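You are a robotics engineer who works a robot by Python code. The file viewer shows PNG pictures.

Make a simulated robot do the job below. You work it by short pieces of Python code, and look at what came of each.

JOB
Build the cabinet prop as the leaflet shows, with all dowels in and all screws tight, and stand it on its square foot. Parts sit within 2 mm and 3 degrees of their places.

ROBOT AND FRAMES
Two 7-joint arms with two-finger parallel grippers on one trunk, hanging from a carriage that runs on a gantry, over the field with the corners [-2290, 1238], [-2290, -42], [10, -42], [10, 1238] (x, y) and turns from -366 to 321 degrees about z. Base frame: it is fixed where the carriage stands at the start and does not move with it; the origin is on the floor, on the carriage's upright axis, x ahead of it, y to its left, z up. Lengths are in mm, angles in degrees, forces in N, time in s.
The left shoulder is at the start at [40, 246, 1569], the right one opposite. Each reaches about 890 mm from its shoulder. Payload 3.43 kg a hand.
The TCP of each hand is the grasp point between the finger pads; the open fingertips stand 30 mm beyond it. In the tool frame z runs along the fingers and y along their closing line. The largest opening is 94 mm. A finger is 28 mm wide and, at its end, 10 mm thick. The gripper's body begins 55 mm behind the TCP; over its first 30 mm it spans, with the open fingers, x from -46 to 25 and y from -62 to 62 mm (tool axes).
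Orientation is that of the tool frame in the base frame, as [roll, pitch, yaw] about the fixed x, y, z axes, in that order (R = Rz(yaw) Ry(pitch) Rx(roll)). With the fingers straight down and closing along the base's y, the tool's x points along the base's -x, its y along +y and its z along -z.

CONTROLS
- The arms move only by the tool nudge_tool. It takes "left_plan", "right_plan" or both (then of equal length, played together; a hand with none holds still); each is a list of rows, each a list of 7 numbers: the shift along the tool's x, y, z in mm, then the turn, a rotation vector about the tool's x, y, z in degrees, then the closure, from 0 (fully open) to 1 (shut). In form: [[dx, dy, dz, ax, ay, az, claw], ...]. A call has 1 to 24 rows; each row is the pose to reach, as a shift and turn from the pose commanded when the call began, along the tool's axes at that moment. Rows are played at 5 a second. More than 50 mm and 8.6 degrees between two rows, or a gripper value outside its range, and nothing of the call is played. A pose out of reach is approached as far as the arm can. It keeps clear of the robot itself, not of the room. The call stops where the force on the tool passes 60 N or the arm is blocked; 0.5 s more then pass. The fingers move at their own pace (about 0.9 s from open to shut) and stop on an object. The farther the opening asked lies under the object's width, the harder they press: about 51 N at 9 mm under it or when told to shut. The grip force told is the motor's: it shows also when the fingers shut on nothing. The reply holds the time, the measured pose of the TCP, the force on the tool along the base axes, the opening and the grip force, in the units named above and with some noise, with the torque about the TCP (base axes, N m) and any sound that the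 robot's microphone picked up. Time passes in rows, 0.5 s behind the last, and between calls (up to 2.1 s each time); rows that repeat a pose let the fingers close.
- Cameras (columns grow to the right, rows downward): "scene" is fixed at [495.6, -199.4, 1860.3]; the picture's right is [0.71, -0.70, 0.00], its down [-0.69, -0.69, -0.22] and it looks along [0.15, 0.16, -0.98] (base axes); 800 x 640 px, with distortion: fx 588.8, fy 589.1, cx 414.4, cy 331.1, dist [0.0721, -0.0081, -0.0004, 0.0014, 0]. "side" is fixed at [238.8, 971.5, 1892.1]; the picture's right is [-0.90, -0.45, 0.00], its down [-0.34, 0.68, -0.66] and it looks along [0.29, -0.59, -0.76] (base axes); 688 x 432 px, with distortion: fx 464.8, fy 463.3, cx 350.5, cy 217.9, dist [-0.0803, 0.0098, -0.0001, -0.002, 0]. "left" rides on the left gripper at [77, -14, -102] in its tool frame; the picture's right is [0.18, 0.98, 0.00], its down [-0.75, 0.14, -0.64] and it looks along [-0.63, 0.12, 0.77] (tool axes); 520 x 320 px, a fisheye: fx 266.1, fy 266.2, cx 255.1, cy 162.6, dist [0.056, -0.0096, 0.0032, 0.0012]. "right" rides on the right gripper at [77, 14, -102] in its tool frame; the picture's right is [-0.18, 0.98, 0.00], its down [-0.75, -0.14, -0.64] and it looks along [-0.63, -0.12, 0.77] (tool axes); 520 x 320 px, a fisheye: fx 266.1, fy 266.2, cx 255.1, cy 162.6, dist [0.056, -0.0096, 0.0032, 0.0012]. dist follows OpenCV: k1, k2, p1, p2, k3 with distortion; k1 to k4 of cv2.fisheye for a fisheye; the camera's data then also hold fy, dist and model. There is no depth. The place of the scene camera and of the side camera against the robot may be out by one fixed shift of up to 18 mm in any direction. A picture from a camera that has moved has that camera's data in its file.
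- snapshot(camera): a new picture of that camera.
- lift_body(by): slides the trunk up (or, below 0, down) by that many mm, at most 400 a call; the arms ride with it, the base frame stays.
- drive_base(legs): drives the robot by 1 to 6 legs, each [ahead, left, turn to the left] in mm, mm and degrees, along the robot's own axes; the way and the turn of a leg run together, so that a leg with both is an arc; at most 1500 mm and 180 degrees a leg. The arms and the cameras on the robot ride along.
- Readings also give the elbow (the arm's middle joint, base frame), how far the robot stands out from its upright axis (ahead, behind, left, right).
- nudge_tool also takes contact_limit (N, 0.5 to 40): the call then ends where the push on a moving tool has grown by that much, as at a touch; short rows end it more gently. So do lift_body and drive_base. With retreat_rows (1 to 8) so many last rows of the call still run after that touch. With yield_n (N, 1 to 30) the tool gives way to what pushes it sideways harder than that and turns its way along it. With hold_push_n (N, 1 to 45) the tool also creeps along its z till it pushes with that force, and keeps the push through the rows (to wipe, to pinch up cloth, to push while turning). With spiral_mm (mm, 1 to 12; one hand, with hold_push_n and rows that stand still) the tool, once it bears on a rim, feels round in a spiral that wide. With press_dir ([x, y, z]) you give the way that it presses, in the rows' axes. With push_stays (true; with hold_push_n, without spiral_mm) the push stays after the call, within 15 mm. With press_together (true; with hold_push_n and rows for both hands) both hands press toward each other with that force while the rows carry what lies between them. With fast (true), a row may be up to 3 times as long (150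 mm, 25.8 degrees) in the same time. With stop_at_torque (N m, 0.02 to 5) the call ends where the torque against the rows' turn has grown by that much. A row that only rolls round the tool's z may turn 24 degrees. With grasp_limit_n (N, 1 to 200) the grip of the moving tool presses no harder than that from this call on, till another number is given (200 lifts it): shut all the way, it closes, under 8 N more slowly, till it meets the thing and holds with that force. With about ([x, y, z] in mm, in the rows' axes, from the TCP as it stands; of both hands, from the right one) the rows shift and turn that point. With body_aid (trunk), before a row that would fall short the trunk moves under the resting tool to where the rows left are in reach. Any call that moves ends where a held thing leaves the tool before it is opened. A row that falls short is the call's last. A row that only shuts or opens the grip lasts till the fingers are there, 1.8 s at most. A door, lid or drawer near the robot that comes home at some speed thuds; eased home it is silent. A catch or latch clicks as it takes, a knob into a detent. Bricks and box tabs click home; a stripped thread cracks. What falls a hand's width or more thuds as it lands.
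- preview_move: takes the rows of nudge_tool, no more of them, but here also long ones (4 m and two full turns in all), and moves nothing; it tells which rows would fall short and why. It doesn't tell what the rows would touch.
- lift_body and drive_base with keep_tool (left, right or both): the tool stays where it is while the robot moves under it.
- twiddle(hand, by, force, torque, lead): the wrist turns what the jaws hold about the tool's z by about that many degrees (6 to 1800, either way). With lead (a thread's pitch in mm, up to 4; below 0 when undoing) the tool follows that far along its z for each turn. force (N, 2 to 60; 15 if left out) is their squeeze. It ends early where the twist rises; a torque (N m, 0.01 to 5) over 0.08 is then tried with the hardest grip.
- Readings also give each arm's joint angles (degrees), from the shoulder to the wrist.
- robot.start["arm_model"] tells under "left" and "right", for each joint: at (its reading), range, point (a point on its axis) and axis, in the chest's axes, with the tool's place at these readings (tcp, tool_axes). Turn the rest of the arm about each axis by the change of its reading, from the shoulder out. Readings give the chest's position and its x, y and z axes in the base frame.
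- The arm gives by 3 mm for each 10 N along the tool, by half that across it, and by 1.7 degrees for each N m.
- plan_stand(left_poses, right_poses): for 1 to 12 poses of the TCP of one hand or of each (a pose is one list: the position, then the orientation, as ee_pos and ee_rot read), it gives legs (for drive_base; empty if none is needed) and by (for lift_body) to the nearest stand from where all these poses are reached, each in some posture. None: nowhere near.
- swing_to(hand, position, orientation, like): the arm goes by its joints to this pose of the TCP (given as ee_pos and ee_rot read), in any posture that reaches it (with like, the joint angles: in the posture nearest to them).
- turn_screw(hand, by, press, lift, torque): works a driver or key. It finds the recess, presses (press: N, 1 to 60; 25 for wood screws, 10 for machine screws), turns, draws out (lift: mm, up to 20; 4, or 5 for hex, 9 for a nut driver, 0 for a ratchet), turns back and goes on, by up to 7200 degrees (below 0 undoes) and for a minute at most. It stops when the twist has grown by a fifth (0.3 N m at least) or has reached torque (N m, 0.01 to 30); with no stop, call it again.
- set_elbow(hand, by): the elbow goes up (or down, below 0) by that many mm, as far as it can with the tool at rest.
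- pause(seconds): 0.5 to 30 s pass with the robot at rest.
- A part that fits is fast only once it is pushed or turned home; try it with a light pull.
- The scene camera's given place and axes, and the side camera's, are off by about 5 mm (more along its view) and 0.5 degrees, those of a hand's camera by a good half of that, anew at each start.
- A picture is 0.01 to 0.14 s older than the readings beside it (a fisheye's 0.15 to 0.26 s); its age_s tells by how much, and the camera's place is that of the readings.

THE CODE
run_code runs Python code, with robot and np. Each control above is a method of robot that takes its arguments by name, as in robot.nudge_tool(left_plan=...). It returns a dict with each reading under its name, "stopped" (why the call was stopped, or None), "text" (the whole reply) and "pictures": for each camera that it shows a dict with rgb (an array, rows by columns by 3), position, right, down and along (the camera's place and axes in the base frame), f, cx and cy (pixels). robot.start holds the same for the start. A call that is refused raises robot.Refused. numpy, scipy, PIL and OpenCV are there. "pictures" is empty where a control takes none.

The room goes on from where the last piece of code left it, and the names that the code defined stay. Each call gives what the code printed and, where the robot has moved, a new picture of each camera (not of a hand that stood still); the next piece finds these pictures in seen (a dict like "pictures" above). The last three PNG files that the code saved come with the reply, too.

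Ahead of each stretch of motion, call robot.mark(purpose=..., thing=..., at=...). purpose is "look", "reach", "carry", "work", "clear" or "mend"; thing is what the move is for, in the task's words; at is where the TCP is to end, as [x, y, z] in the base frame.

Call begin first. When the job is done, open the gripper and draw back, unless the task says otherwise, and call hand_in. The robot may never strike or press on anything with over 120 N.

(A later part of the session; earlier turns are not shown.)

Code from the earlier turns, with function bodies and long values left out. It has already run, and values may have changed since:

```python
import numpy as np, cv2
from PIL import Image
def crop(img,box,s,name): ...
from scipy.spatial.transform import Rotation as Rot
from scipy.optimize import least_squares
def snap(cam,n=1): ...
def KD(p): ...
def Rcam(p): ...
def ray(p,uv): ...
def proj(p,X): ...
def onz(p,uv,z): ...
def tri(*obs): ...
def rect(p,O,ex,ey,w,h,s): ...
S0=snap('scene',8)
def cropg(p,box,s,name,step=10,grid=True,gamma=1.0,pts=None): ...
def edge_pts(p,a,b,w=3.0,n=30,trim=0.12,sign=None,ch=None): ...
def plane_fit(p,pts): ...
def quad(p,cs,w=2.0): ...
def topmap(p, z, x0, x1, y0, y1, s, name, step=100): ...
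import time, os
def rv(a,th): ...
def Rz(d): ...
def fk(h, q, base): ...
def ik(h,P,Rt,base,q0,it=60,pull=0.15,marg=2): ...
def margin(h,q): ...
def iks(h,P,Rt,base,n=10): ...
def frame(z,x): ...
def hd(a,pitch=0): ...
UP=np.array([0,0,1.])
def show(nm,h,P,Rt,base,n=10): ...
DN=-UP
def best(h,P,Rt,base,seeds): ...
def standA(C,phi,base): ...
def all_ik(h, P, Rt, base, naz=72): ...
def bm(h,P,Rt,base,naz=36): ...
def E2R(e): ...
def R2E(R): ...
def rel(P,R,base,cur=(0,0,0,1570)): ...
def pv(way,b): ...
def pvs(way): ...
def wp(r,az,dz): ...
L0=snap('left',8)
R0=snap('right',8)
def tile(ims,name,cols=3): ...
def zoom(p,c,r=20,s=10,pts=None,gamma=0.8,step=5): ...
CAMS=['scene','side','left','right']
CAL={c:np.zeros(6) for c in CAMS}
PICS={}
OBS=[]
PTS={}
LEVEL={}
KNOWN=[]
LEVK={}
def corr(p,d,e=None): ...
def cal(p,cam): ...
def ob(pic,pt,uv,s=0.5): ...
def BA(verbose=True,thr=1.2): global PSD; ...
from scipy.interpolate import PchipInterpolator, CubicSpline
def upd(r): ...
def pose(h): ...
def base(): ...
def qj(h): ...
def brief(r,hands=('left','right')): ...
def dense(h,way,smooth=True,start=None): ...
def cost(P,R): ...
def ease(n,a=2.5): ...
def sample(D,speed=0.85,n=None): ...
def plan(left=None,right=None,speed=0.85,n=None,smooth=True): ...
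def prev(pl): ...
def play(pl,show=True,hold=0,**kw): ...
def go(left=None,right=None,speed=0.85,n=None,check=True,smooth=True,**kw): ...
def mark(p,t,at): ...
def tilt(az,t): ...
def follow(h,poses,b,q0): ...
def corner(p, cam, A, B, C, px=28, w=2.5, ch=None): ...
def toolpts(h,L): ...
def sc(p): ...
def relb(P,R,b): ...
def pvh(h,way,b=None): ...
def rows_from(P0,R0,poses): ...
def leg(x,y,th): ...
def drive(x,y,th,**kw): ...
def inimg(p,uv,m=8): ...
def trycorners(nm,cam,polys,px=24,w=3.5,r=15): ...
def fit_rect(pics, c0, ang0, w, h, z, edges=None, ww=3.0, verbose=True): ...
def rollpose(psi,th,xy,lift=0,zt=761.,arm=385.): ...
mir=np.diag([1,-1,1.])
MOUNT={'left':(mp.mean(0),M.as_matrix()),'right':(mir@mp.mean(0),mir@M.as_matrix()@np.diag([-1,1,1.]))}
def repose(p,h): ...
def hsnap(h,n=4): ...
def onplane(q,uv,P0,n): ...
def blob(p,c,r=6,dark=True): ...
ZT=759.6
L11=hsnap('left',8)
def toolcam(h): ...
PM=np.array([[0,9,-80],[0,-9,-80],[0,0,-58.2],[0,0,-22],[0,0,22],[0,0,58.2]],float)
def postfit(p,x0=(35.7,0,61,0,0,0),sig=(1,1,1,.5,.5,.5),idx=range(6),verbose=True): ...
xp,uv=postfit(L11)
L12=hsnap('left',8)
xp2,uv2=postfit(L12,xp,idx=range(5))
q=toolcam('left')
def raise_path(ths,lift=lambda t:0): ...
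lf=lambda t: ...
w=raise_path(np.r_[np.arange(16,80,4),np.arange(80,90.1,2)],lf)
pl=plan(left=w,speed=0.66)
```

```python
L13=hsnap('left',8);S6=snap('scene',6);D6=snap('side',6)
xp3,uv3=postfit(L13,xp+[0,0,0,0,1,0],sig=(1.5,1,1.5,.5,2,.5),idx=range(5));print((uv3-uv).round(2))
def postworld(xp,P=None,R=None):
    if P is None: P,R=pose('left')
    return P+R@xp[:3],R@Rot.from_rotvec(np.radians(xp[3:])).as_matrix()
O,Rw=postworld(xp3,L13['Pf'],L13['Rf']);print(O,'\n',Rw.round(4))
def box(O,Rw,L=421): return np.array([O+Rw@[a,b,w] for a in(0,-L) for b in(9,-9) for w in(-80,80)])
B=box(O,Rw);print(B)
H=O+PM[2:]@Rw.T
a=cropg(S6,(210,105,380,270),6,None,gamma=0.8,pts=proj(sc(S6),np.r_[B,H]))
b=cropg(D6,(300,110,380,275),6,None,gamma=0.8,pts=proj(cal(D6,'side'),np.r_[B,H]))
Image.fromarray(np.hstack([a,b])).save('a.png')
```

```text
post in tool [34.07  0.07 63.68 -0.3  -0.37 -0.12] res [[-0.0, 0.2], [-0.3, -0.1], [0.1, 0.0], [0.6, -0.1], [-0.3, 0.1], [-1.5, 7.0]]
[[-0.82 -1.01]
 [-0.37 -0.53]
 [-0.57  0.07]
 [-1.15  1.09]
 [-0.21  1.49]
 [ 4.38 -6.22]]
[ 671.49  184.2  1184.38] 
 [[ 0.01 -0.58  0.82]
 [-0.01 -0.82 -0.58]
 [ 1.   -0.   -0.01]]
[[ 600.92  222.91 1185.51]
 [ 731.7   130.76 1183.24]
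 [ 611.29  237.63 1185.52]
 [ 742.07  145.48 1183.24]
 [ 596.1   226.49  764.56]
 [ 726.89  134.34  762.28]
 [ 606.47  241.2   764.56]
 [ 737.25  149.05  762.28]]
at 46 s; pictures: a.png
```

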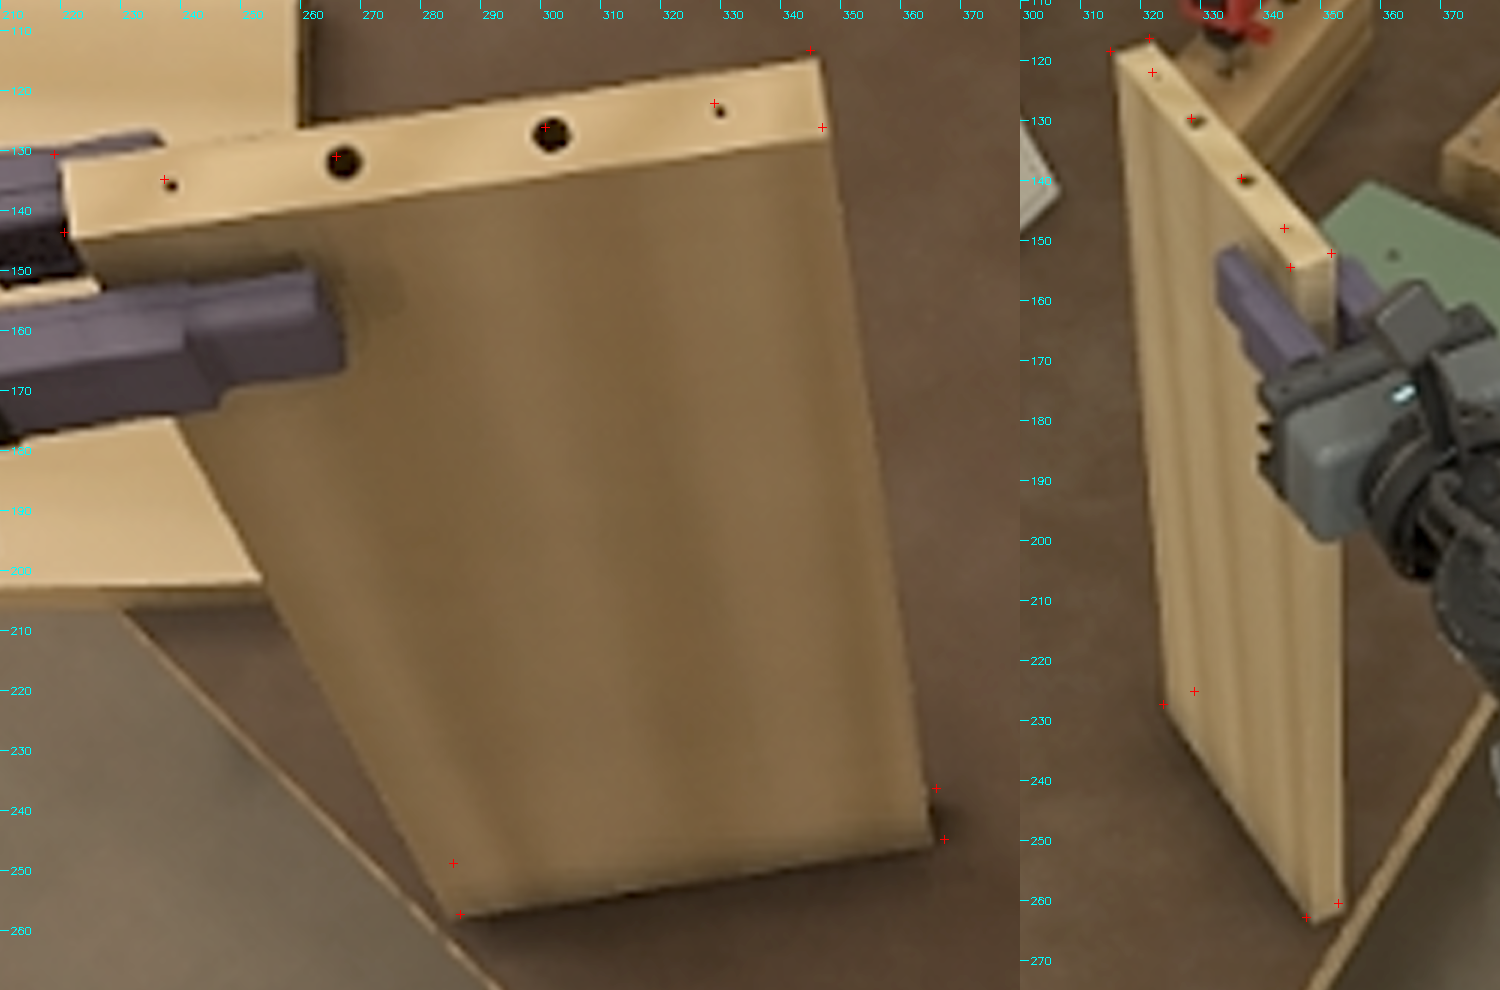

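```python
PICS.update(L13=('left',L13),S6=('scene',S6),D6=('side',D6))
hs=[blob(S6,c,r) for c,r in [((238.5,136),3),((267.3,132),5),((301.8,127.2),5),((330,123.5),3)]];print(hs)
for i,n in enumerate(['ph0','ph1','ph2']):
    ob('S6',n,hs[i],.2);ob('L13',n,uv3[2+i],.35)
ob('D6','ph1',blob(D6,(337.7,140),3),.4);ob('D6','ph2',blob(D6,(329.3,130),3),.4)
ob('S6','pc0',(221.9,144.9),.3);ob('L13','pc0',uv3[0],.4);ob('S6','pc1',(220.1,131.9),.3);ob('L13','pc1',uv3[1],.4)
q=cal(L13,'left')
tile([zoom(L13,proj(q,PTS[n])[0],12,10,pts=proj(q,PTS[n])) for n in ('leafBL','redtop','tabFR','tabBR','blk0','blk2','head3','head2','std0')],'a.png',5)
BA()
print([PTS[n] for n in ('ph0','ph1','ph2','pc0','pc1')])
def fit_edges(pics,O,Rw,edges,sig=(5,5,5,2,2,2),ww=2.5,verbose=True,extra=None):
    # edges[k]: list of (A,B) segments in the body frame
    x=np.zeros(6)
    def T(x,X): return O+x[:3]+np.array(X,float)@(Rot.from_rotvec(np.radians(x[3:])).as_matrix()@Rw).T
    for it in range(3):
        dat=[]
        for k,(cam,p) in enumerate(pics):
            q=cal(p,cam)
            for A,B in edges[k]:
                A=np.array(A,float);B=np.array(B,float);pts=[]
                ns=1 if q['model']!='fisheye' else 4
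                for j in range(ns):
                    a,b=proj(q,T(x,[A+(B-A)*j/ns,A+(B-A)*(j+1)/ns]));pts.append(edge_pts(p,a,b,ww if it==0 else 1.6,n=20//ns,trim=0.03))
                dat.append((q,A,B,ray(q,np.vstack(pts))))
        def res(x):
            r=[]
            for q,A,B,d in dat:
                W=T(x,[A,B])-q['position'];n=np.cross(*W);r.append(d@n/np.linalg.norm(n)*q['f'])
            return r
        x=least_squares(lambda x:np.r_[np.concatenate(res(x))/0.5,x/sig,[] if extra is None else extra(lambda X:T(x,X))],x,loss='soft_l1').x
    if verbose: print('edge fit',x,[(round(float(np.median(r)),2),round(float(np.median(np.abs(r-np.median(r)))),2)) for r in res(x)])
    return O+x[:3],Rot.from_rotvec(np.radians(x[3:])).as_matrix()@Rw
xp3,uv3=postfit(L13,xp3,sig=(1.5,1,1.5,.5,2,.5),idx=range(5));O,Rw=postworld(xp3,L13['Pf'],L13['Rf'])
eS=[((0,-9,-20),(0,-9,75)),((0,9,-75),(0,9,75)),((-10,9,80),(-380,9,80)),((-130,9,-80),(-400,9,-80)),((0,-7,80),(0,7,80)),((0,-7,-80),(0,7,-80))]
eD=[((-10,-9,80),(-410,-9,80)),((-290,9,-80),(-410,9,-80)),((0,9,-20),(0,9,75))]
O2,Rw2=fit_edges([('scene',S6),('side',D6)],O,Rw,[eS,eD]);print(O,O2,np.degrees(Rw[:2,0]),np.degrees(Rw2[:2,0]))
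```

```text
[array([238.5 , 135.91]), array([267.36, 132.17]), array([301.92, 127.48]), array([329.9 , 123.54])]
cost 36.7 n 138 shift [  1.14 -16.53   1.57] levels {'blk': np.float64(796.0), 'board': np.float64(777.5), 'std': np.float64(831.0), 'table': np.float64(758.9)}
scene [ 15.96  14.03 -11.88  -0.31   0.3    0.22] +- [2.18 1.52 1.76 0.09 0.1  0.08]
side [ 4.5  -9.88  3.93  0.13 -0.02  0.09] +- [2.51 2.23 1.91 0.09 0.1  0.08]
left [ 0.87 -4.54 -0.64  0.04  0.01 -0.29] +- [0.55 0.53 0.92 0.07 0.08 0.07]
right [-0.3  -0.03  2.99 -0.04 -0.13 -0.02] +- [1.42 1.47 1.5  0.16 0.13 0.11]
  S0 rms 0.13 []
  D0 rms 0.27 []
  L0 rms 0.23 []
  R0 rms 0.34 []
  L1 rms 0.22 []
  L3 rms 0.13 []
  L4 rms 0.39 []
  L5 rms 0.09 []
  L6 rms 0.11 []
  S2 rms 0.05 []
  L8 rms 0.22 []
  L10 rms 0.1 []
  S5 rms 0.11 []
  L13 rms 0.08 []
  S6 rms 0.04 []
  D6 rms 0.58 []
[array([ 623.95,  216.56, 1184.8 ]), array([ 653.65,  195.79, 1184.12]), array([ 689.26,  170.21, 1183.79]), array([ 600.94,  221.62, 1185.09]), array([ 611.16,  236.44, 1185.08])]
post in tool [33.53  0.17 63.95  0.09 -0.6  -0.17] res [[0.2, 0.0], [0.0, -0.1], [-0.1, 0.0], [-0.0, 0.0], [0.1, -0.0], [-2.7, 7.3]]
edge fit [ 0.15 -0.2  -1.13  0.37  0.28 -0.28] [(-0.07, 0.12), (-0.0, 0.12), (-0.06, 0.12), (0.05, 0.1), (-0.03, 0.07), (0.0, 0.1), (-0.13, 0.12), (0.07, 0.03), (-0.06, 0.03)]
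[ 671.65  183.96 1183.83] [ 671.8   183.76 1182.7 ] [ 0.86 -0.58] [ 1.14 -0.96]
at 46 s; pictures: a.png
```

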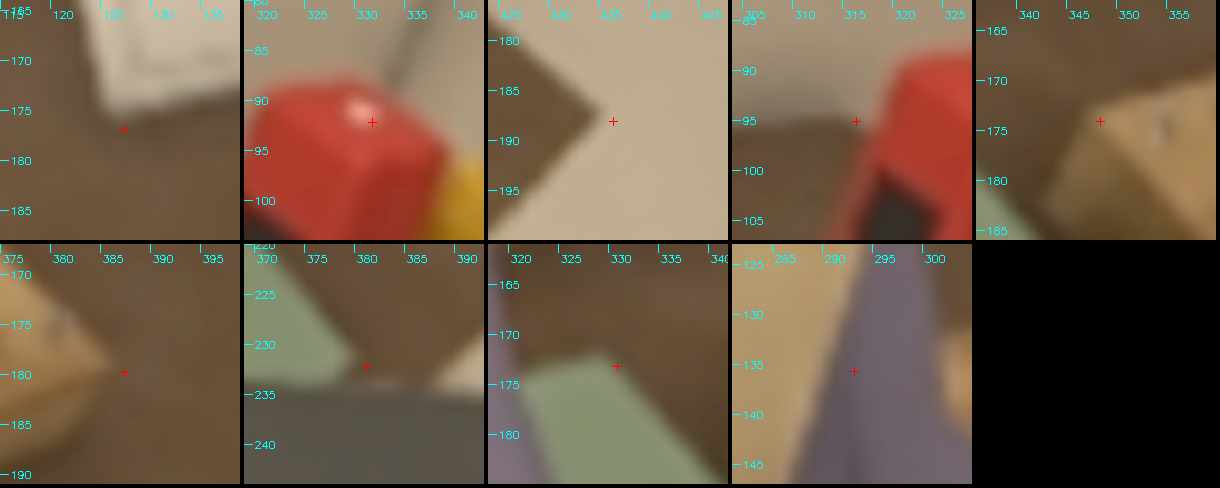

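```python
P0_,R0_=pose('left');wdir=hd(-35.3);ndir=hd(54.7)
Rc=rv(ndir,np.radians(-1.0))@R0_
mark('carry','post',P0_+[0,0,-4])
pl={'left':[(P0_,rv(ndir,np.radians(-0.5))@R0_,1.),(P0_,Rc,1.)]+[(P0_+[0,0,-k],Rc,1.) for k in (0.7,1.4,2.1,2.8,3.5,4.2,4.9,5.6)]}
r=play(pl,contact_limit=8)
r=upd(robot.pause(seconds=0.5));brief(r,['left'])
```

```text
t 48.2 stopped: stopped in row 8 (left hand): the force on the tool changed by as much as was asked; the commanded pose now lies on the row's line, as far along as the tool got base [  11.3  -38.8   -5.9 1190.5]
  left [619.7, 222.1, 1150.5] [0.7, -88.8, 144.4] F [-1.2, 0.1, -1.5] T [0.08, 0.22, -0.03] gap 22.2 50.8 
     q [14.5, 42.5, 13.9, 116.9, -43.8, -9.1, -117.7] elb [190.5, 427.3, 960.1]
  * left joints allow a turn about the tool's z of : [70.0, -300.0]
  * stopped in row 8 (left hand) : the force on the tool changed by as much as was asked; the commanded pose now lies on the row's line, as far along as the tool got
t 48.7 stopped: None base [  11.3  -38.8   -5.8 1190.5]
  left [619.8, 221.7, 1150.6] [-0.8, -88.9, 146.0] F [-1.3, 1.0, -1.6] T [0.15, 0.22, 0.0] gap 22.2 51.3 
     q [14.6, 42.5, 13.8, 117.0, -43.8, -9.2, -117.7] elb [190.5, 427.3, 960.1]
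  * left_mean force : [-1.14, 1.37, -2.15]
  * right_mean force : [0.32, -0.12, -0.03]
at 49 s; pictures: scene, left, side
```

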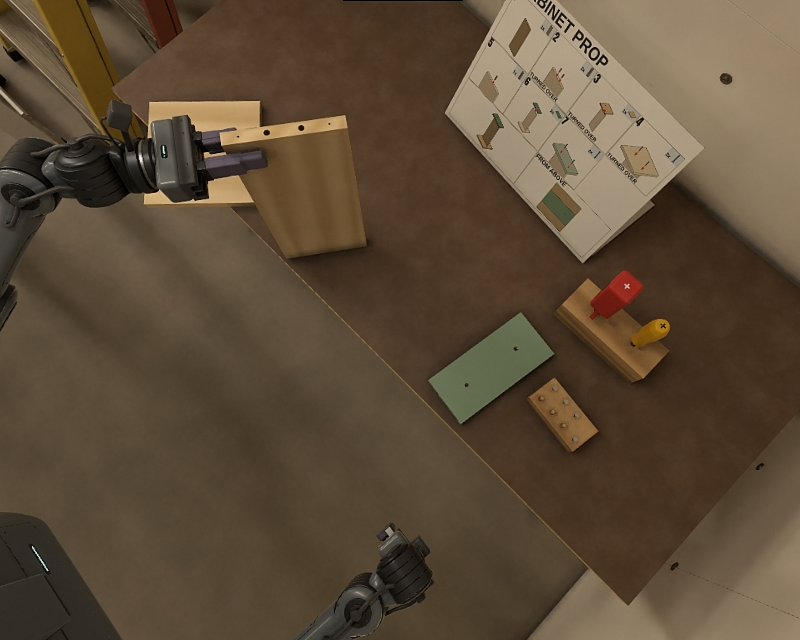

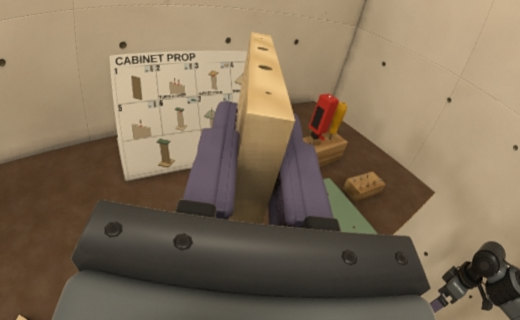

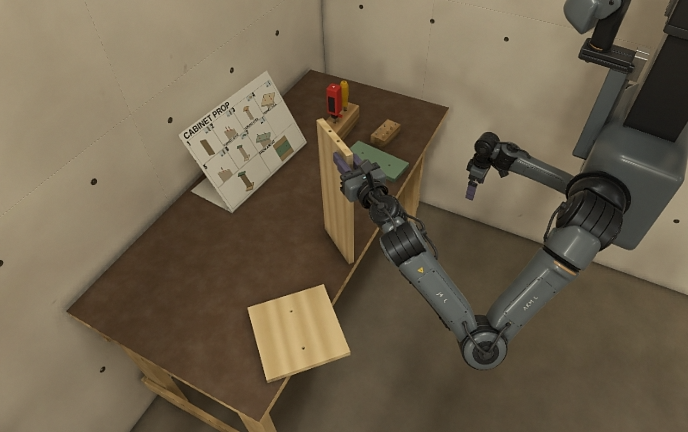

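```python
def post_state(xp,verbose=True,fixed=True,eS_=None,eD_=None):
    global Lx,Sx,Dx
    Lx=hsnap('left',6);xp,uv=postfit(Lx,xp,sig=(1.5,1,1.5,.5,2,.5),idx=range(5));O,Rw=postworld(xp,Lx['Pf'],Lx['Rf'])
    def desc(O,Rw): 
        w=Rw[:,2];ph=np.degrees(np.arctan2(w[1],w[0]));return 'O %s phi %.2f lean along width %.2f across %.2f'%(O.round(1),ph,np.degrees(Rw[:,0]@hd(ph)),np.degrees(Rw[:,0]@hd(ph+90)))
    print('hand :',desc(O,Rw))
    if fixed:
        Sx=snap('scene',6);Dx=snap('side',6);O,Rw=fit_edges([('scene',Sx),('side',Dx)],O,Rw,[eS_ or eS,eD if eD_ is None else eD_]);print('fixed:',desc(O,Rw))
    return xp,O,Rw
xp4,O,Rw=post_state(xp3+[-0.5,0,0,0,-1,0])
```

```text
post in tool [31.97  0.07 64.42  0.11 -1.87 -0.22] res [[0.1, -0.0], [-0.2, -0.2], [0.0, 0.1], [-0.0, 0.1], [0.0, -0.1], [-2.2, 6.7]]
hand : O [ 671.9  185.  1183.7] phi -34.71 lean along width 0.72 across 0.23
edge fit [-1.01 -0.09 -1.5   0.37  0.1  -0.27] [(-0.08, 0.1), (0.03, 0.12), (-0.09, 0.14), (0.04, 0.06), (-0.04, 0.1), (0.09, 0.08), (-0.1, 0.14), (0.03, 0.05), (-0.06, 0.06)]
fixed: O [ 670.9  184.9 1182.2] phi -34.98 lean along width 1.02 across -0.01
at 49 s; pictures: none, as the robot has not moved
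```

```python
PHI=-35.0;wdir=hd(PHI);ndir=hd(PHI+90)
Cb=O-421*Rw[:,0];print(Cb)
P0_,R0_=pose('left');RL=frame(wdir,UP)
PL=np.r_[Cb[:2],1142.5]-46*wdir
PL+=ndir*((P0_-PL)@ndir)   # stay centred on the board
print(PL,PL-P0_)
mark('mend','post',PL)
Pm=P0_-3*wdir+[0,0,-1.5]
pl={'left':[(P0_-1.5*wdir+[0,0,-.7],R0_,1.),(Pm,R0_,1.),(Pm,R0_,0.70),(Pm,R0_,0.70)]}
r=play(pl)
pl=plan(left=[(PL,RL,0.70)],n=3);pl['left']+=[(PL,RL,0.70),(PL,RL,1.),(PL,RL,1.),(PL,RL,1.)]
r=play(pl)
```

```text
[664.78 189.25 761.27]
[ 627.55  216.27 1142.5 ] [ 7.75 -5.43 -8.1 ]
t 50.6 stopped: None base [  11.3  -38.8   -5.8 1190.5]
  left [616.4, 222.4, 1147.9] [-5.9, -89.3, 151.1] F [0.1, 0.0, -0.4] T [0.02, -0.03, 0.01] gap 28.4 0.1 
     q [13.8, 42.7, 14.3, 117.3, -43.9, -9.0, -117.6] elb [188.1, 427.2, 961.7]
  * left_mean force : [-0.21, -0.15, 0.02]
  * right_mean force : [-0.13, -0.04, 0.1]
  * left joints allow a turn about the tool's z of : [70.0, -300.0]
t 52.6 stopped: None base [  11.3  -38.8   -5.8 1190.5]
  left [626.8, 215.5, 1143.5] [-23.7, -89.8, 168.7] F [-0.1, -0.1, 0.5] T [-0.02, 0.01, -0.01] gap 22.4 51.2 
     q [15.9, 42.3, 11.5, 115.5, -43.4, -9.7, -118.7] elb [196.3, 423.6, 963.4]
  * left_mean force : [0.17, -0.29, 0.15]
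  * right_mean force : [-0.05, 0.07, -0.07]
  * left joints allow a turn about the tool's z of : [70.0, -300.0]
at 53 s; pictures: scene, left, side
```

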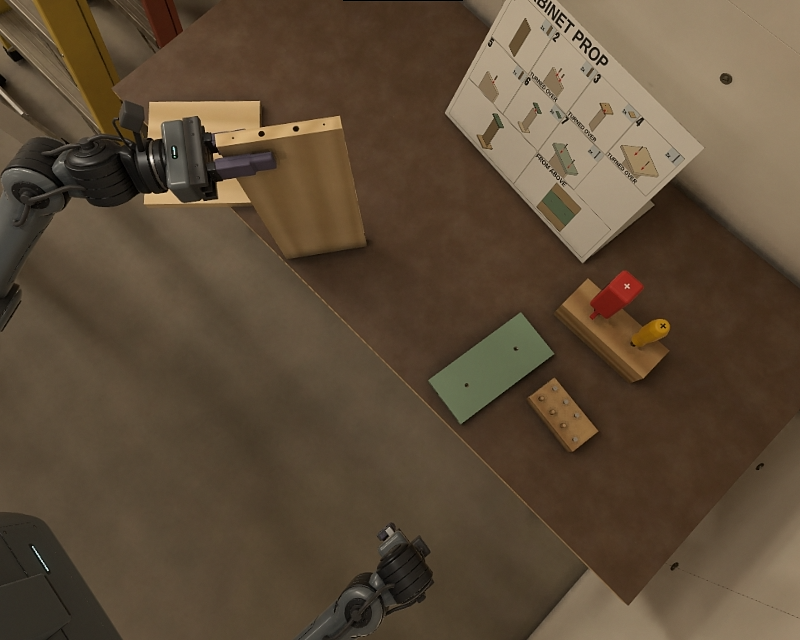

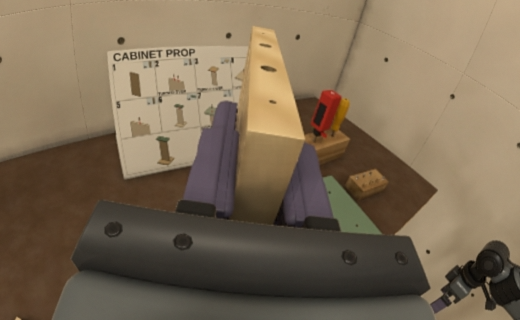

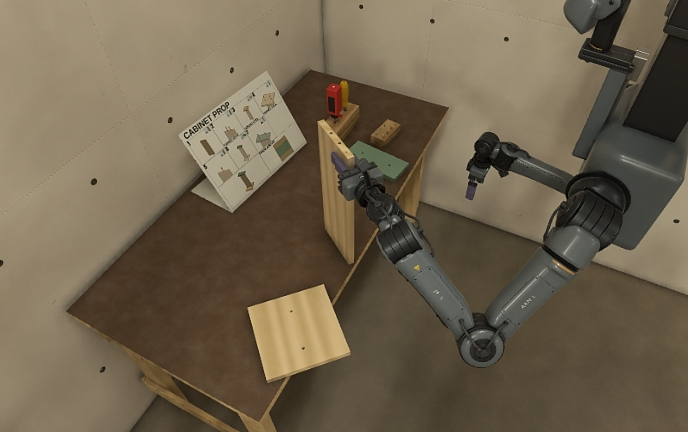

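```python
xp5,O,Rw=post_state(np.array([37.5,0,46.5,0,0,0]))
mark('reach','dowel',[733,-304,830])
r=upd(robot.lift_body(by=180,keep_tool='left'));brief(r)
r=drive(10,-42,24,keep_tool='left')
```

```text
post in tool [38.57 -0.07 46.48  0.07 -0.14 -0.06] res [[0.0, -0.1], [-0.1, -0.2], [0.0, 0.3], [-0.0, -0.0], [-0.0, -0.0], [0.1, -3.3]]
hand : O [ 664.9  188.9 1181.9] phi -34.89 lean along width -0.06 across -0.05
edge fit [ 0.63  0.28 -0.88 -0.09  0.12 -0.07] [(0.01, 0.09), (0.01, 0.09), (-0.45, 0.1), (0.2, 0.09), (-0.06, 0.12), (0.17, 0.1), (-0.08, 0.12), (0.12, 0.01), (-0.07, 0.04)]
fixed: O [ 665.5  189.2 1181.1] phi -34.96 lean along width -0.02 across 0.09
t 55.8 stopped: None base [  11.3  -38.8   -5.8 1369.5]
  left [627.0, 215.7, 1143.6] [-4.7, -89.0, 149.7] F [-0.3, -1.0, 4.8] T [-0.26, -0.17, 0.05] gap 22.4 51.1 
     q [0.7, 32.4, 7.8, 104.0, -31.7, 3.7, -143.1] elb [127.1, 385.6, 1087.6]
  right [368.9, -334.0, 872.3] [-180.0, 0.0, 174.1] F [1.1, 0.1, -0.1] T [0.04, 0.01, 0.02] gap 93.9 0.0 
     q [-7.8, 0.3, 0.9, 107.8, 2.5, -100.0, -3.2] elb [10.3, -290.1, 1029.7]
t 60.6 stopped: None base [   6.3  -42.3   23.7 1369.2]
  left [629.6, 214.8, 1143.3] [-19.4, -89.2, 164.3] F [-1.1, 0.6, 3.6] T [-0.14, -0.1, 0.02] gap 22.4 51.4 
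     q [35.9, 11.0, -25.4, 73.2, -39.1, 6.0, -154.3] elb [128.0, 338.9, 1115.5]
  right [465.6, -117.8, 872.8] [-179.9, 0.0, -156.0] F [-0.7, -0.7, -0.1] T [-0.01, -0.02, 0.02] gap 93.9 0.1 
     q [-7.8, 0.3, 0.8, 107.9, 2.5, -100.1, -3.2] elb [130.7, -255.5, 1031.5]
at 61 s; pictures: scene, right, left, side
```

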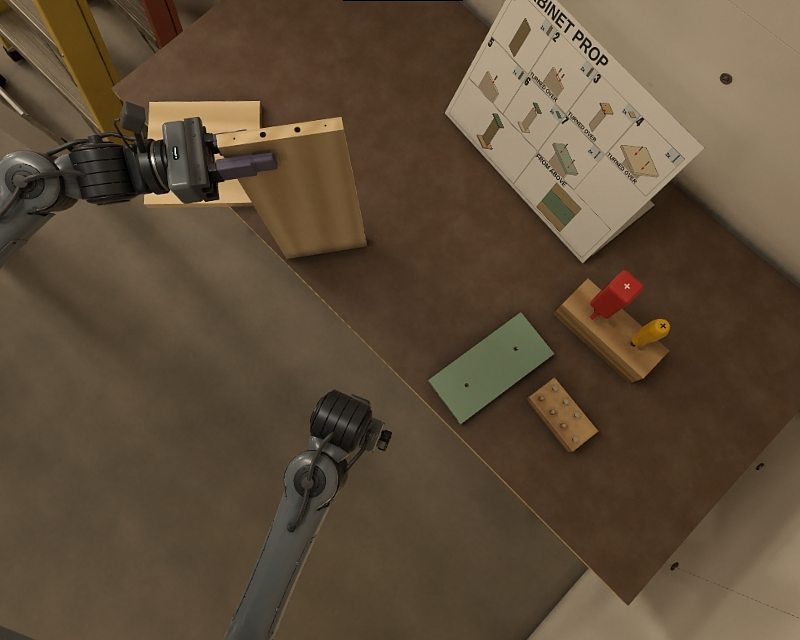

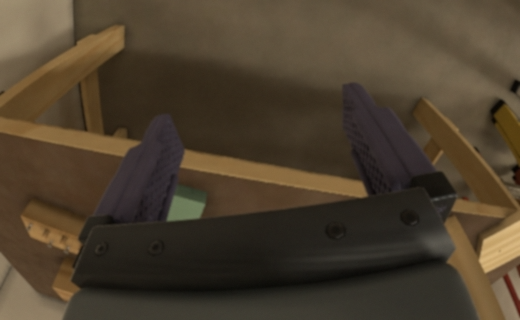

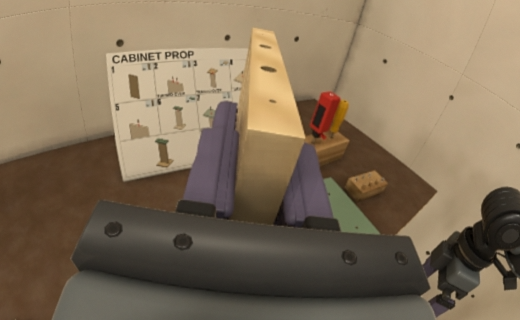

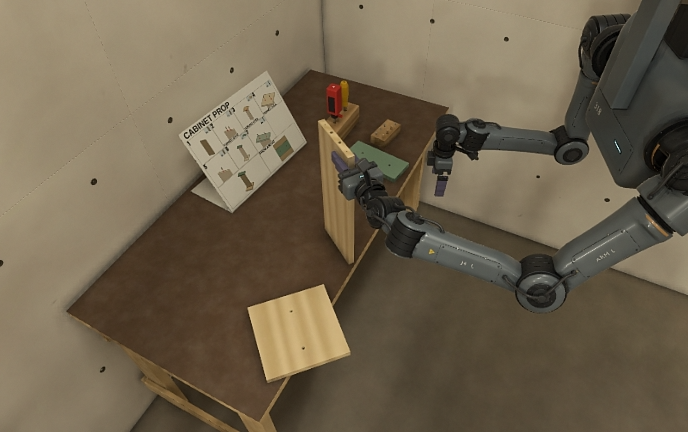

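```python
R1=hsnap('right',8)
tile([zoom(L0,c,12,12,gamma=0.55) for c in [(113,229),(183,241),(349,257),(401,258)]]+[zoom(R0,c,12,12,gamma=0.55) for c in [(100,248),(155,247),(335,231),(409,217)]],'a.png',4)
tile([zoom(L0,c,12,12,gamma=0.6) for c in [(166,96),(162,144),(343,126),(328,160)]]+[zoom(R0,c,12,12,gamma=0.6) for c in [(167,118),(182,152),(347,87),(345,128)]],'b.png',4)
q=cal(R1,'right')
tile([zoom(R1,proj(q,PTS[n])[0],12,12,pts=proj(q,PTS[n])) for n in ('blk2','blk1','head0','footc1','footc0','tabFL','std2','tabFR')],'c.png',4)
```

```text
at 61 s; pictures: a.png, b.png, c.png
```

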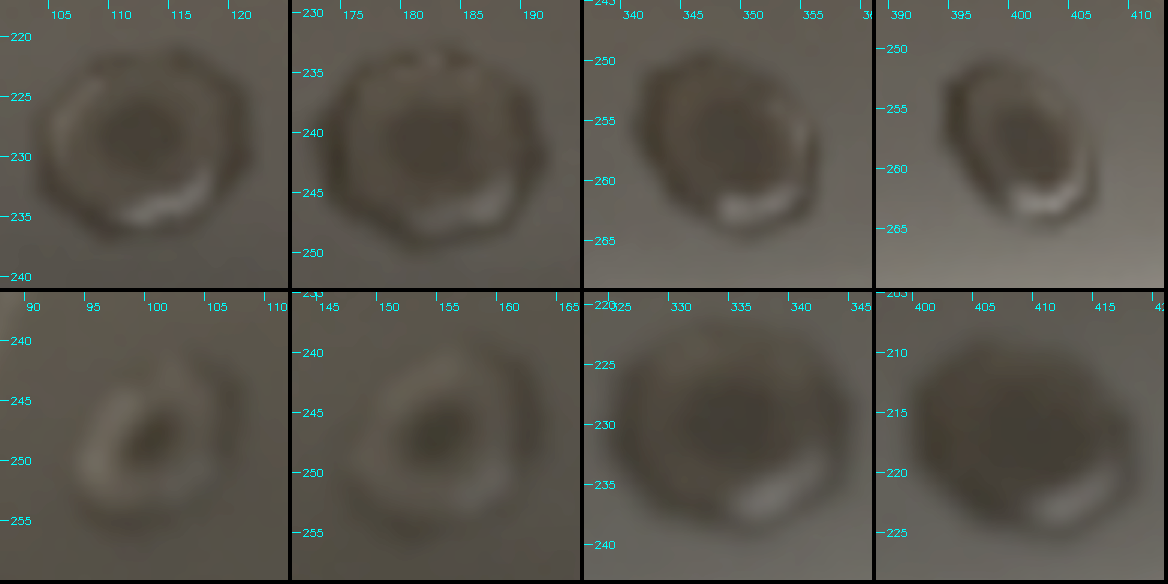

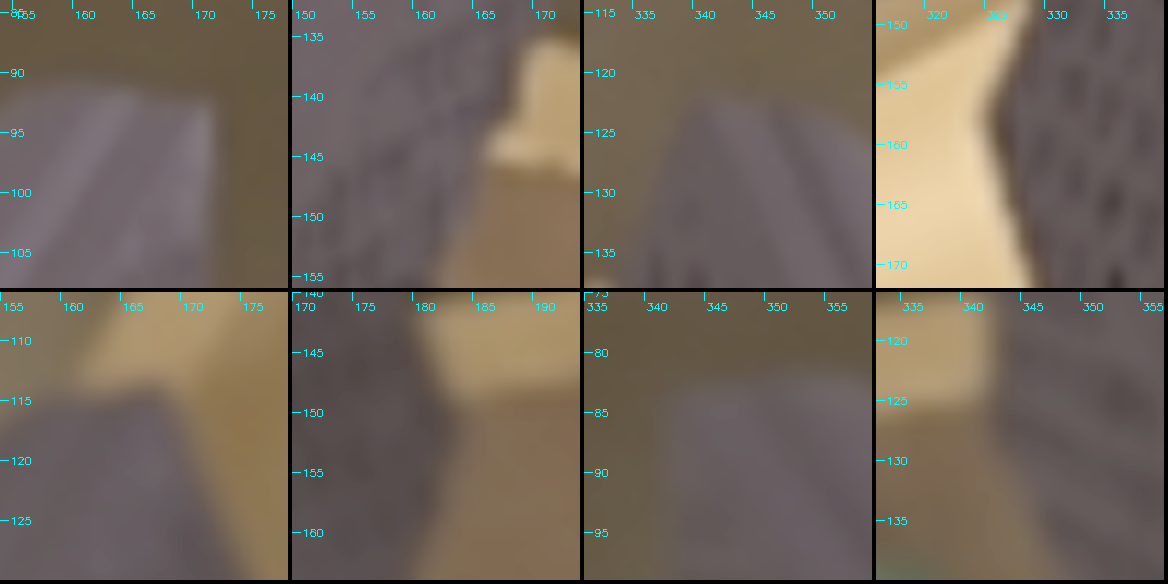

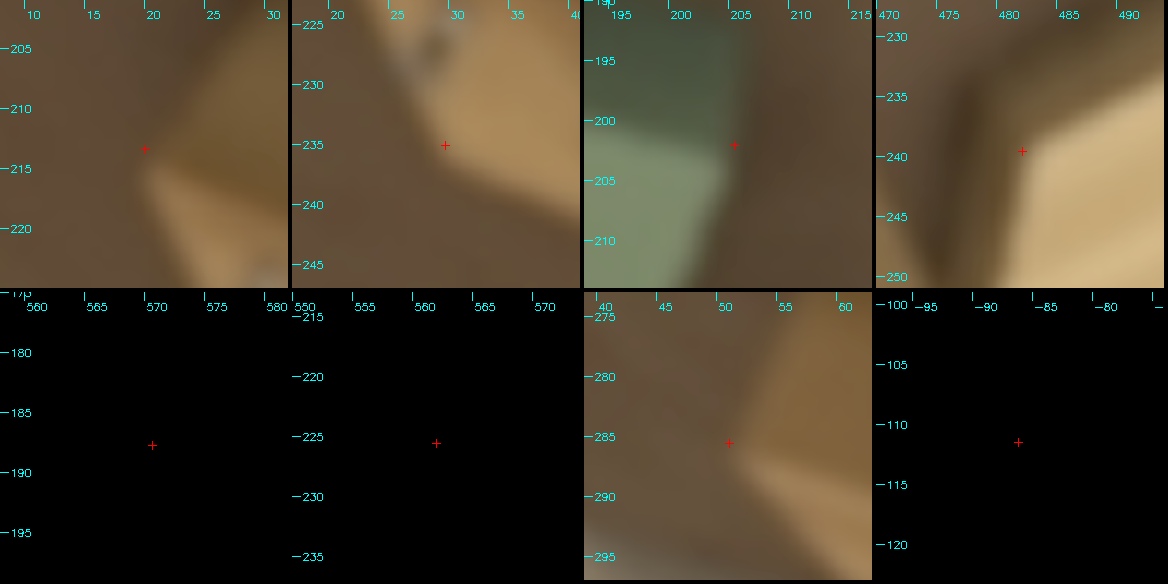

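```python
EXTRA=[]
def BA(verbose=True,thr=1.2):
    names=sorted({o[1] for o in OBS});hp=[k for k,(c,p) in PICS.items() if c in('left','right') and not k.endswith('T')];lv=sorted(set(LEVEL[n] for n in names if n in LEVEL))
    for n in names:
        if n not in PTS:
            PTS[n]=tri(*[(cal(PICS[o[0]][1],PICS[o[0]][0]),o[2]) for o in OBS if o[1]==n])[0]
    ix={n:i for i,n in enumerate(names)}
    grp={k:[o for o in OBS if o[0]==k] for k in PICS}
    G={k:(np.array([ix[o[1]] for o in v]),np.array([o[2] for o in v]),np.array([o[3] for o in v])) for k,v in grp.items() if v}
    lite={k:{a:b for a,b in p.items() if a in('position','right','down','along','f','fy','cx','cy','dist','model')} for k,(c,p) in PICS.items()}
    x0=np.r_[np.concatenate([CAL[c] for c in CAMS]),np.zeros(3),np.zeros(6*len(hp)),[np.mean([PTS[n][2] for n in names if LEVEL.get(n)==l]) for l in lv],np.concatenate([PTS[n] for n in names])]
    o1=27+6*len(hp);o2=o1+len(lv)
    Rs={c:Rcam(robot.start['pictures'][c]) for c in CAMS};cache={}
    def res(x,det=False):
        X=x[o2:].reshape(-1,3);r=[];dd={}
        for k,(ii,uv,s) in G.items():
            c=PICS[k][0];d=x[6*CAMS.index(c):][:6];e=x[27+6*hp.index(k):][:6] if k in hp else None
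            key=(d.tobytes(),None if e is None else e.tobytes(),X[ii].tobytes())
            if k in cache and cache[k][0]==key: er=cache[k][1]
            else: er=proj(corr(lite[k],d,e),X[ii])-uv;cache[k]=(key,er)
            dd[k]=er;r.append((er/s[:,None]).ravel())
        for i,c in enumerate(CAMS):
            d=x[6*i:6*i+6]
            if i<2: r.append((d[:3]-Rs[c].T@x[24:27])/[3.5,3.5,7]);r.append(d[3:]/0.35)
            else: r.append(d[:3]/2.5);r.append(d[3:]/0.25)
        r.append(x[24:27]/10);r.append((x[27:o1].reshape(-1,6)/[.5,.5,.5,.09,.09,.09]).ravel())
        r.append([(X[ix[n],2]-x[o1+lv.index(LEVEL[n])])/0.3 for n in names if n in LEVEL])
        for l,(z,s) in LEVK.items():
            if l in lv: r.append([(x[o1+lv.index(l)]-z)/s])
        for n,P,s in KNOWN:
            if n in ix: r.append(np.nan_to_num((X[ix[n]]-P)/s))
        for f in EXTRA: r.append(np.atleast_1d(f(lambda n:X[ix[n]])))
        return dd if det else np.concatenate(r)
    so=least_squares(res,x0,loss='soft_l1',f_scale=2.0,x_scale='jac',max_nfev=25);x=so.x
    for i,c in enumerate(CAMS): CAL[c]=x[6*i:6*i+6].copy()
    for n in names: PTS[n]=x[o2:].reshape(-1,3)[ix[n]].copy()
    cov=np.linalg.pinv(so.jac.T@so.jac);sd=np.sqrt(np.diag(cov))
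    global PSD; PSD={n:sd[o2:].reshape(-1,3)[ix[n]] for n in names}
    if verbose:
        print('cost',so.cost.round(1),'n',len(so.fun)-len(x),'shift',x[24:27],'levels',{k:float(v) for k,v in zip(lv,x[o1:o2].round(1))})
        for i,c in enumerate(CAMS): print(c,CAL[c],'+-',sd[6*i:6*i+6])
        print(' '.join('%s:%.2f%s'%(k,np.sqrt((er**2).mean()),[(o[1],e.round(1).tolist()) for o,e in zip(grp[k],er) if np.abs(e).max()>thr] or '') for k,er in res(x,True).items()))
def toolpic(h):
    t,Rm=MOUNT[h];p=dict(robot.start['pictures'][h]);p['position']=t.copy();p['right'],p['down'],p['along']=Rm.T;return p
PICS.update(LT=('left',toolpic('left')),RT=('right',toolpic('right')),R1=('right',R1))
for n,a,b in [('g0',(113.0,228.8),(100.6,248.2)),('g1',(182.7,241.2),(155.5,247.5)),('g2',(348.8,256.8),(335.3,230.3)),('g3',(401.0,257.8),(409.0,217.2)),('fnm',(171.8,92.7),(168.7,113.7)),('fnp',(340.3,122),(341.5,82.7)),('ffp',(325,157.5),(342.3,127))]:
    ob('LT',n,a,.5);ob('RT',n,b,.6)
ob('RT','ffm',(183.7,151.5),.8);PTS['ffm']=np.array([-14,-47,30.])
for a,b in (('g0','g3'),('g1','g2'),('fnm','fnp'),('ffm','ffp')): EXTRA.append(lambda g,a=a,b=b:(g(a)-mir@g(b))/0.15)
EXTRA.append(lambda g:[(g('fnp')[0]+g('ffp')[0])/0.7,(g('fnp')[2]-g('ffp')[2])/0.3,(g('fnp')[1]-g('ffp')[1])/0.3])
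EXTRA.append(lambda g:(g('head0')[2]-g('tabFR')[2]-18)/0.3)
for n,uv in [('blk2',(19.4,214.7)),('blk1',(29.2,236.2)),('head0',(205.3,203.3)),('footc1',(482.7,239.3)),('std2',(51,286))]: ob('R1',n,uv,.6)
t=time.time();BA();print(time.time()-t)
for n in ('g0','g1','g2','g3','fnm','fnp','ffm','ffp','blk0','blk1','blk2','blk3','redtop'): print(n,PTS[n])
S0c=sc(S0)
HW={}
for n,uv,z in [('d1',(541.3,397.8),809),('d2',(552.3,411.4),809),('d3',(563.3,425),809),('s1',(554.7,388),802),('s2',(565.5,401.3),802),('s3',(576.3,414.7),802),('s4',(574.7,439),802)]:
    HW[n]=onz(S0c,[uv],z)[0];print(n,HW[n])
```

```text
cost 40.6 n 170 shift [  2.1  -16.71   0.93] levels {'blk': 796.0, 'board': 777.4, 'std': 830.4, 'table': 759.2}
scene [ 16.75  13.99 -11.11  -0.31   0.28   0.25] +- [2.06 1.46 1.44 0.08 0.1  0.06]
side [ 3.34 -9.88  4.88  0.13  0.01  0.11] +- [2.29 2.17 1.69 0.09 0.09 0.07]
left [ 0.34 -4.67 -0.15  0.    0.02 -0.27] +- [0.24 0.5  0.77 0.07 0.08 0.06]
right [-0.64 -0.73  4.44 -0.07 -0.08  0.08] +- [0.27 0.51 0.77 0.11 0.09 0.08]
S0:0.13 D0:0.27 L0:0.24 R0:0.33 L1:0.23 L3:0.11 L4:0.34 L5:0.10 L6:0.11 S2:0.06 L8:0.20 L10:0.09 S5:0.11 L13:0.08 S6:0.04 D6:0.59 LT:0.17 RT:0.37 R1:0.17
4.265338659286499
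g0 [ 24.42 -39.85 -64.06]
g1 [ 24.07 -21.94 -63.9 ]
g2 [ 24.05  21.98 -63.92]
g3 [ 24.38  39.85 -64.11]
fnm [ 13.8  -48.34  30.92]
fnp [13.83 48.35 30.93]
ffm [-13.77 -48.52  30.85]
ffp [-13.76  48.49  30.88]
blk0 [ 785.13 -299.88  796.06]
blk1 [ 768.09 -420.49  796.04]
blk2 [ 707.93 -411.17  796.06]
blk3 [ 724.77 -291.02  796.  ]
redtop [ 918.34 -269.49  984.38]
d1 [ 736.98 -308.56  809.  ]
d2 [ 732.87 -338.46  809.  ]
d3 [ 728.8  -367.98  809.  ]
s1 [ 768.75 -314.19  802.  ]
s2 [ 764.57 -343.75  802.  ]
s3 [ 760.29 -373.04  802.  ]
s4 [ 726.25 -399.22  802.  ]
at 61 s; pictures: none, as the robot has not moved
```

```python
xp6,O,Rw=post_state(xp5,eD_=[((-10,-9,80),(-410,-9,80)),((0,9,-20),(0,9,75))])
RD=frame(DN,hd(172))
Pd=np.r_[HW['d1'][:2],862]
mark('reach','dowel',np.r_[HW['d1'][:2],830])
r=go(right=[([640,-255,885],frame(DN,hd(180)),0.55),(Pd,RD,0.8)],hold=2)
```

```text
post in tool [37.66 -0.46 47.17  0.02 -0.81 -0.04] res [[0.1, -0.1], [-0.2, -0.1], [0.1, 0.3], [-0.2, -0.0], [0.1, -0.0], [-1.9, 7.0]]
hand : O [ 667.8  188.2 1181.7] phi -35.06 lean along width 0.05 across -0.23
edge fit [-1.26 -1.63 -0.9  -0.17  0.24  0.07] [(-0.02, 0.1), (0.02, 0.12), (-0.43, 0.2), (0.08, 0.05), (0.01, 0.09), (0.22, 0.11), (0.01, 0.14), (-0.08, 0.03)]
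fixed: O [ 666.6  186.6 1180.8] phi -34.99 lean along width 0.15 across 0.05
t 63.5 stopped: None base [   6.2  -42.3   23.7 1369.1]
  right [736.2, -309.1, 860.7] [180.0, 0.1, 171.9] F [-0.3, -0.1, 1.0] T [0.01, 0.01, -0.05] gap 18.9 0.0 
     q [36.1, 18.0, 23.7, 42.7, 3.7, -82.4, -1.2] elb [384.9, -269.8, 1127.1]
  * left_mean force : [-0.88, 0.65, 0.44]
  * right_mean force : [0.52, -0.08, -0.39]
  * right joints allow a turn about the tool's z of : [220.0, -230.0]
at 63 s; pictures: scene, right, left, side
```

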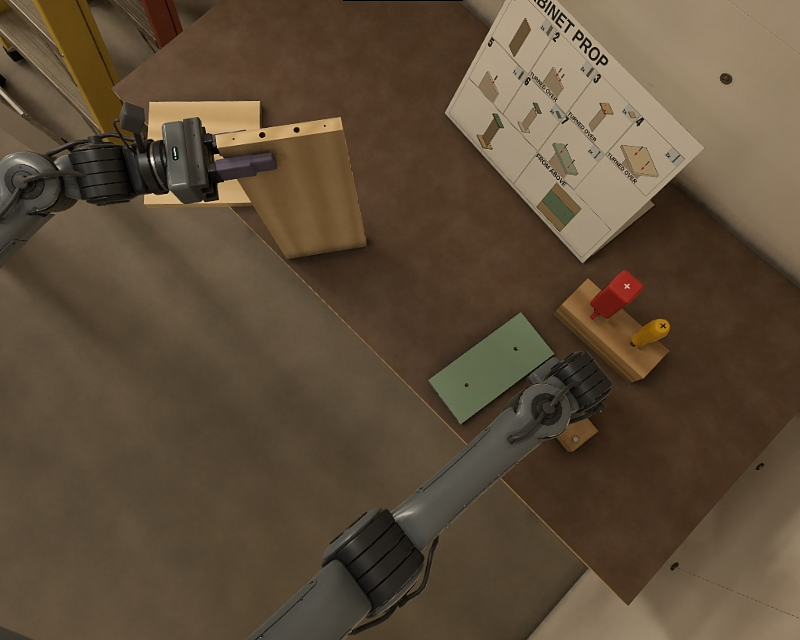

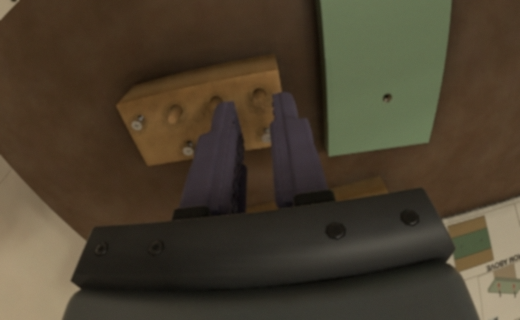

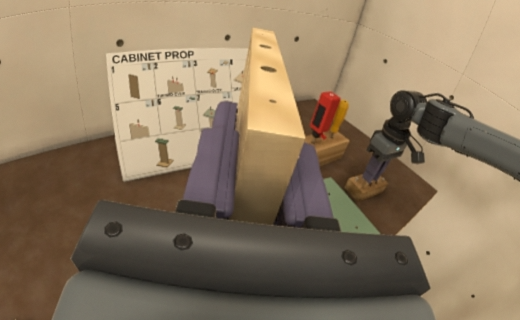

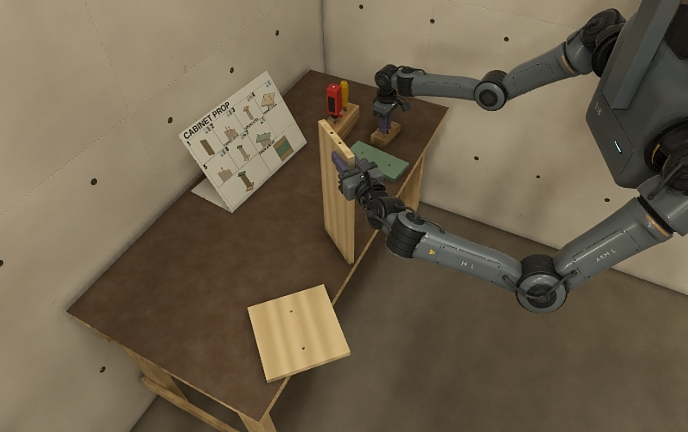

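```python
R2=hsnap('right',12);q=cal(R2,'right')
pp=[HW[n] for n in HW]+[np.r_[HW[n][:2],796] for n in HW]+[PTS['blk%d'%i] for i in range(4)]
cropg(R2,(110,50,310,175),7,'a.png',gamma=0.6,pts=proj(q,pp))
cropg(R2,(110,50,310,175),7,'b.png',gamma=0.6)
tile([zoom(R2,proj(q,PTS[n])[0],12,12,pts=proj(q,PTS[n])) for n in ('head1','head2','hh2','std3','blk2','blk3','blk1','leafBR')],'c.png',4)
```

```text
at 63 s; pictures: a.png, b.png, c.png
```

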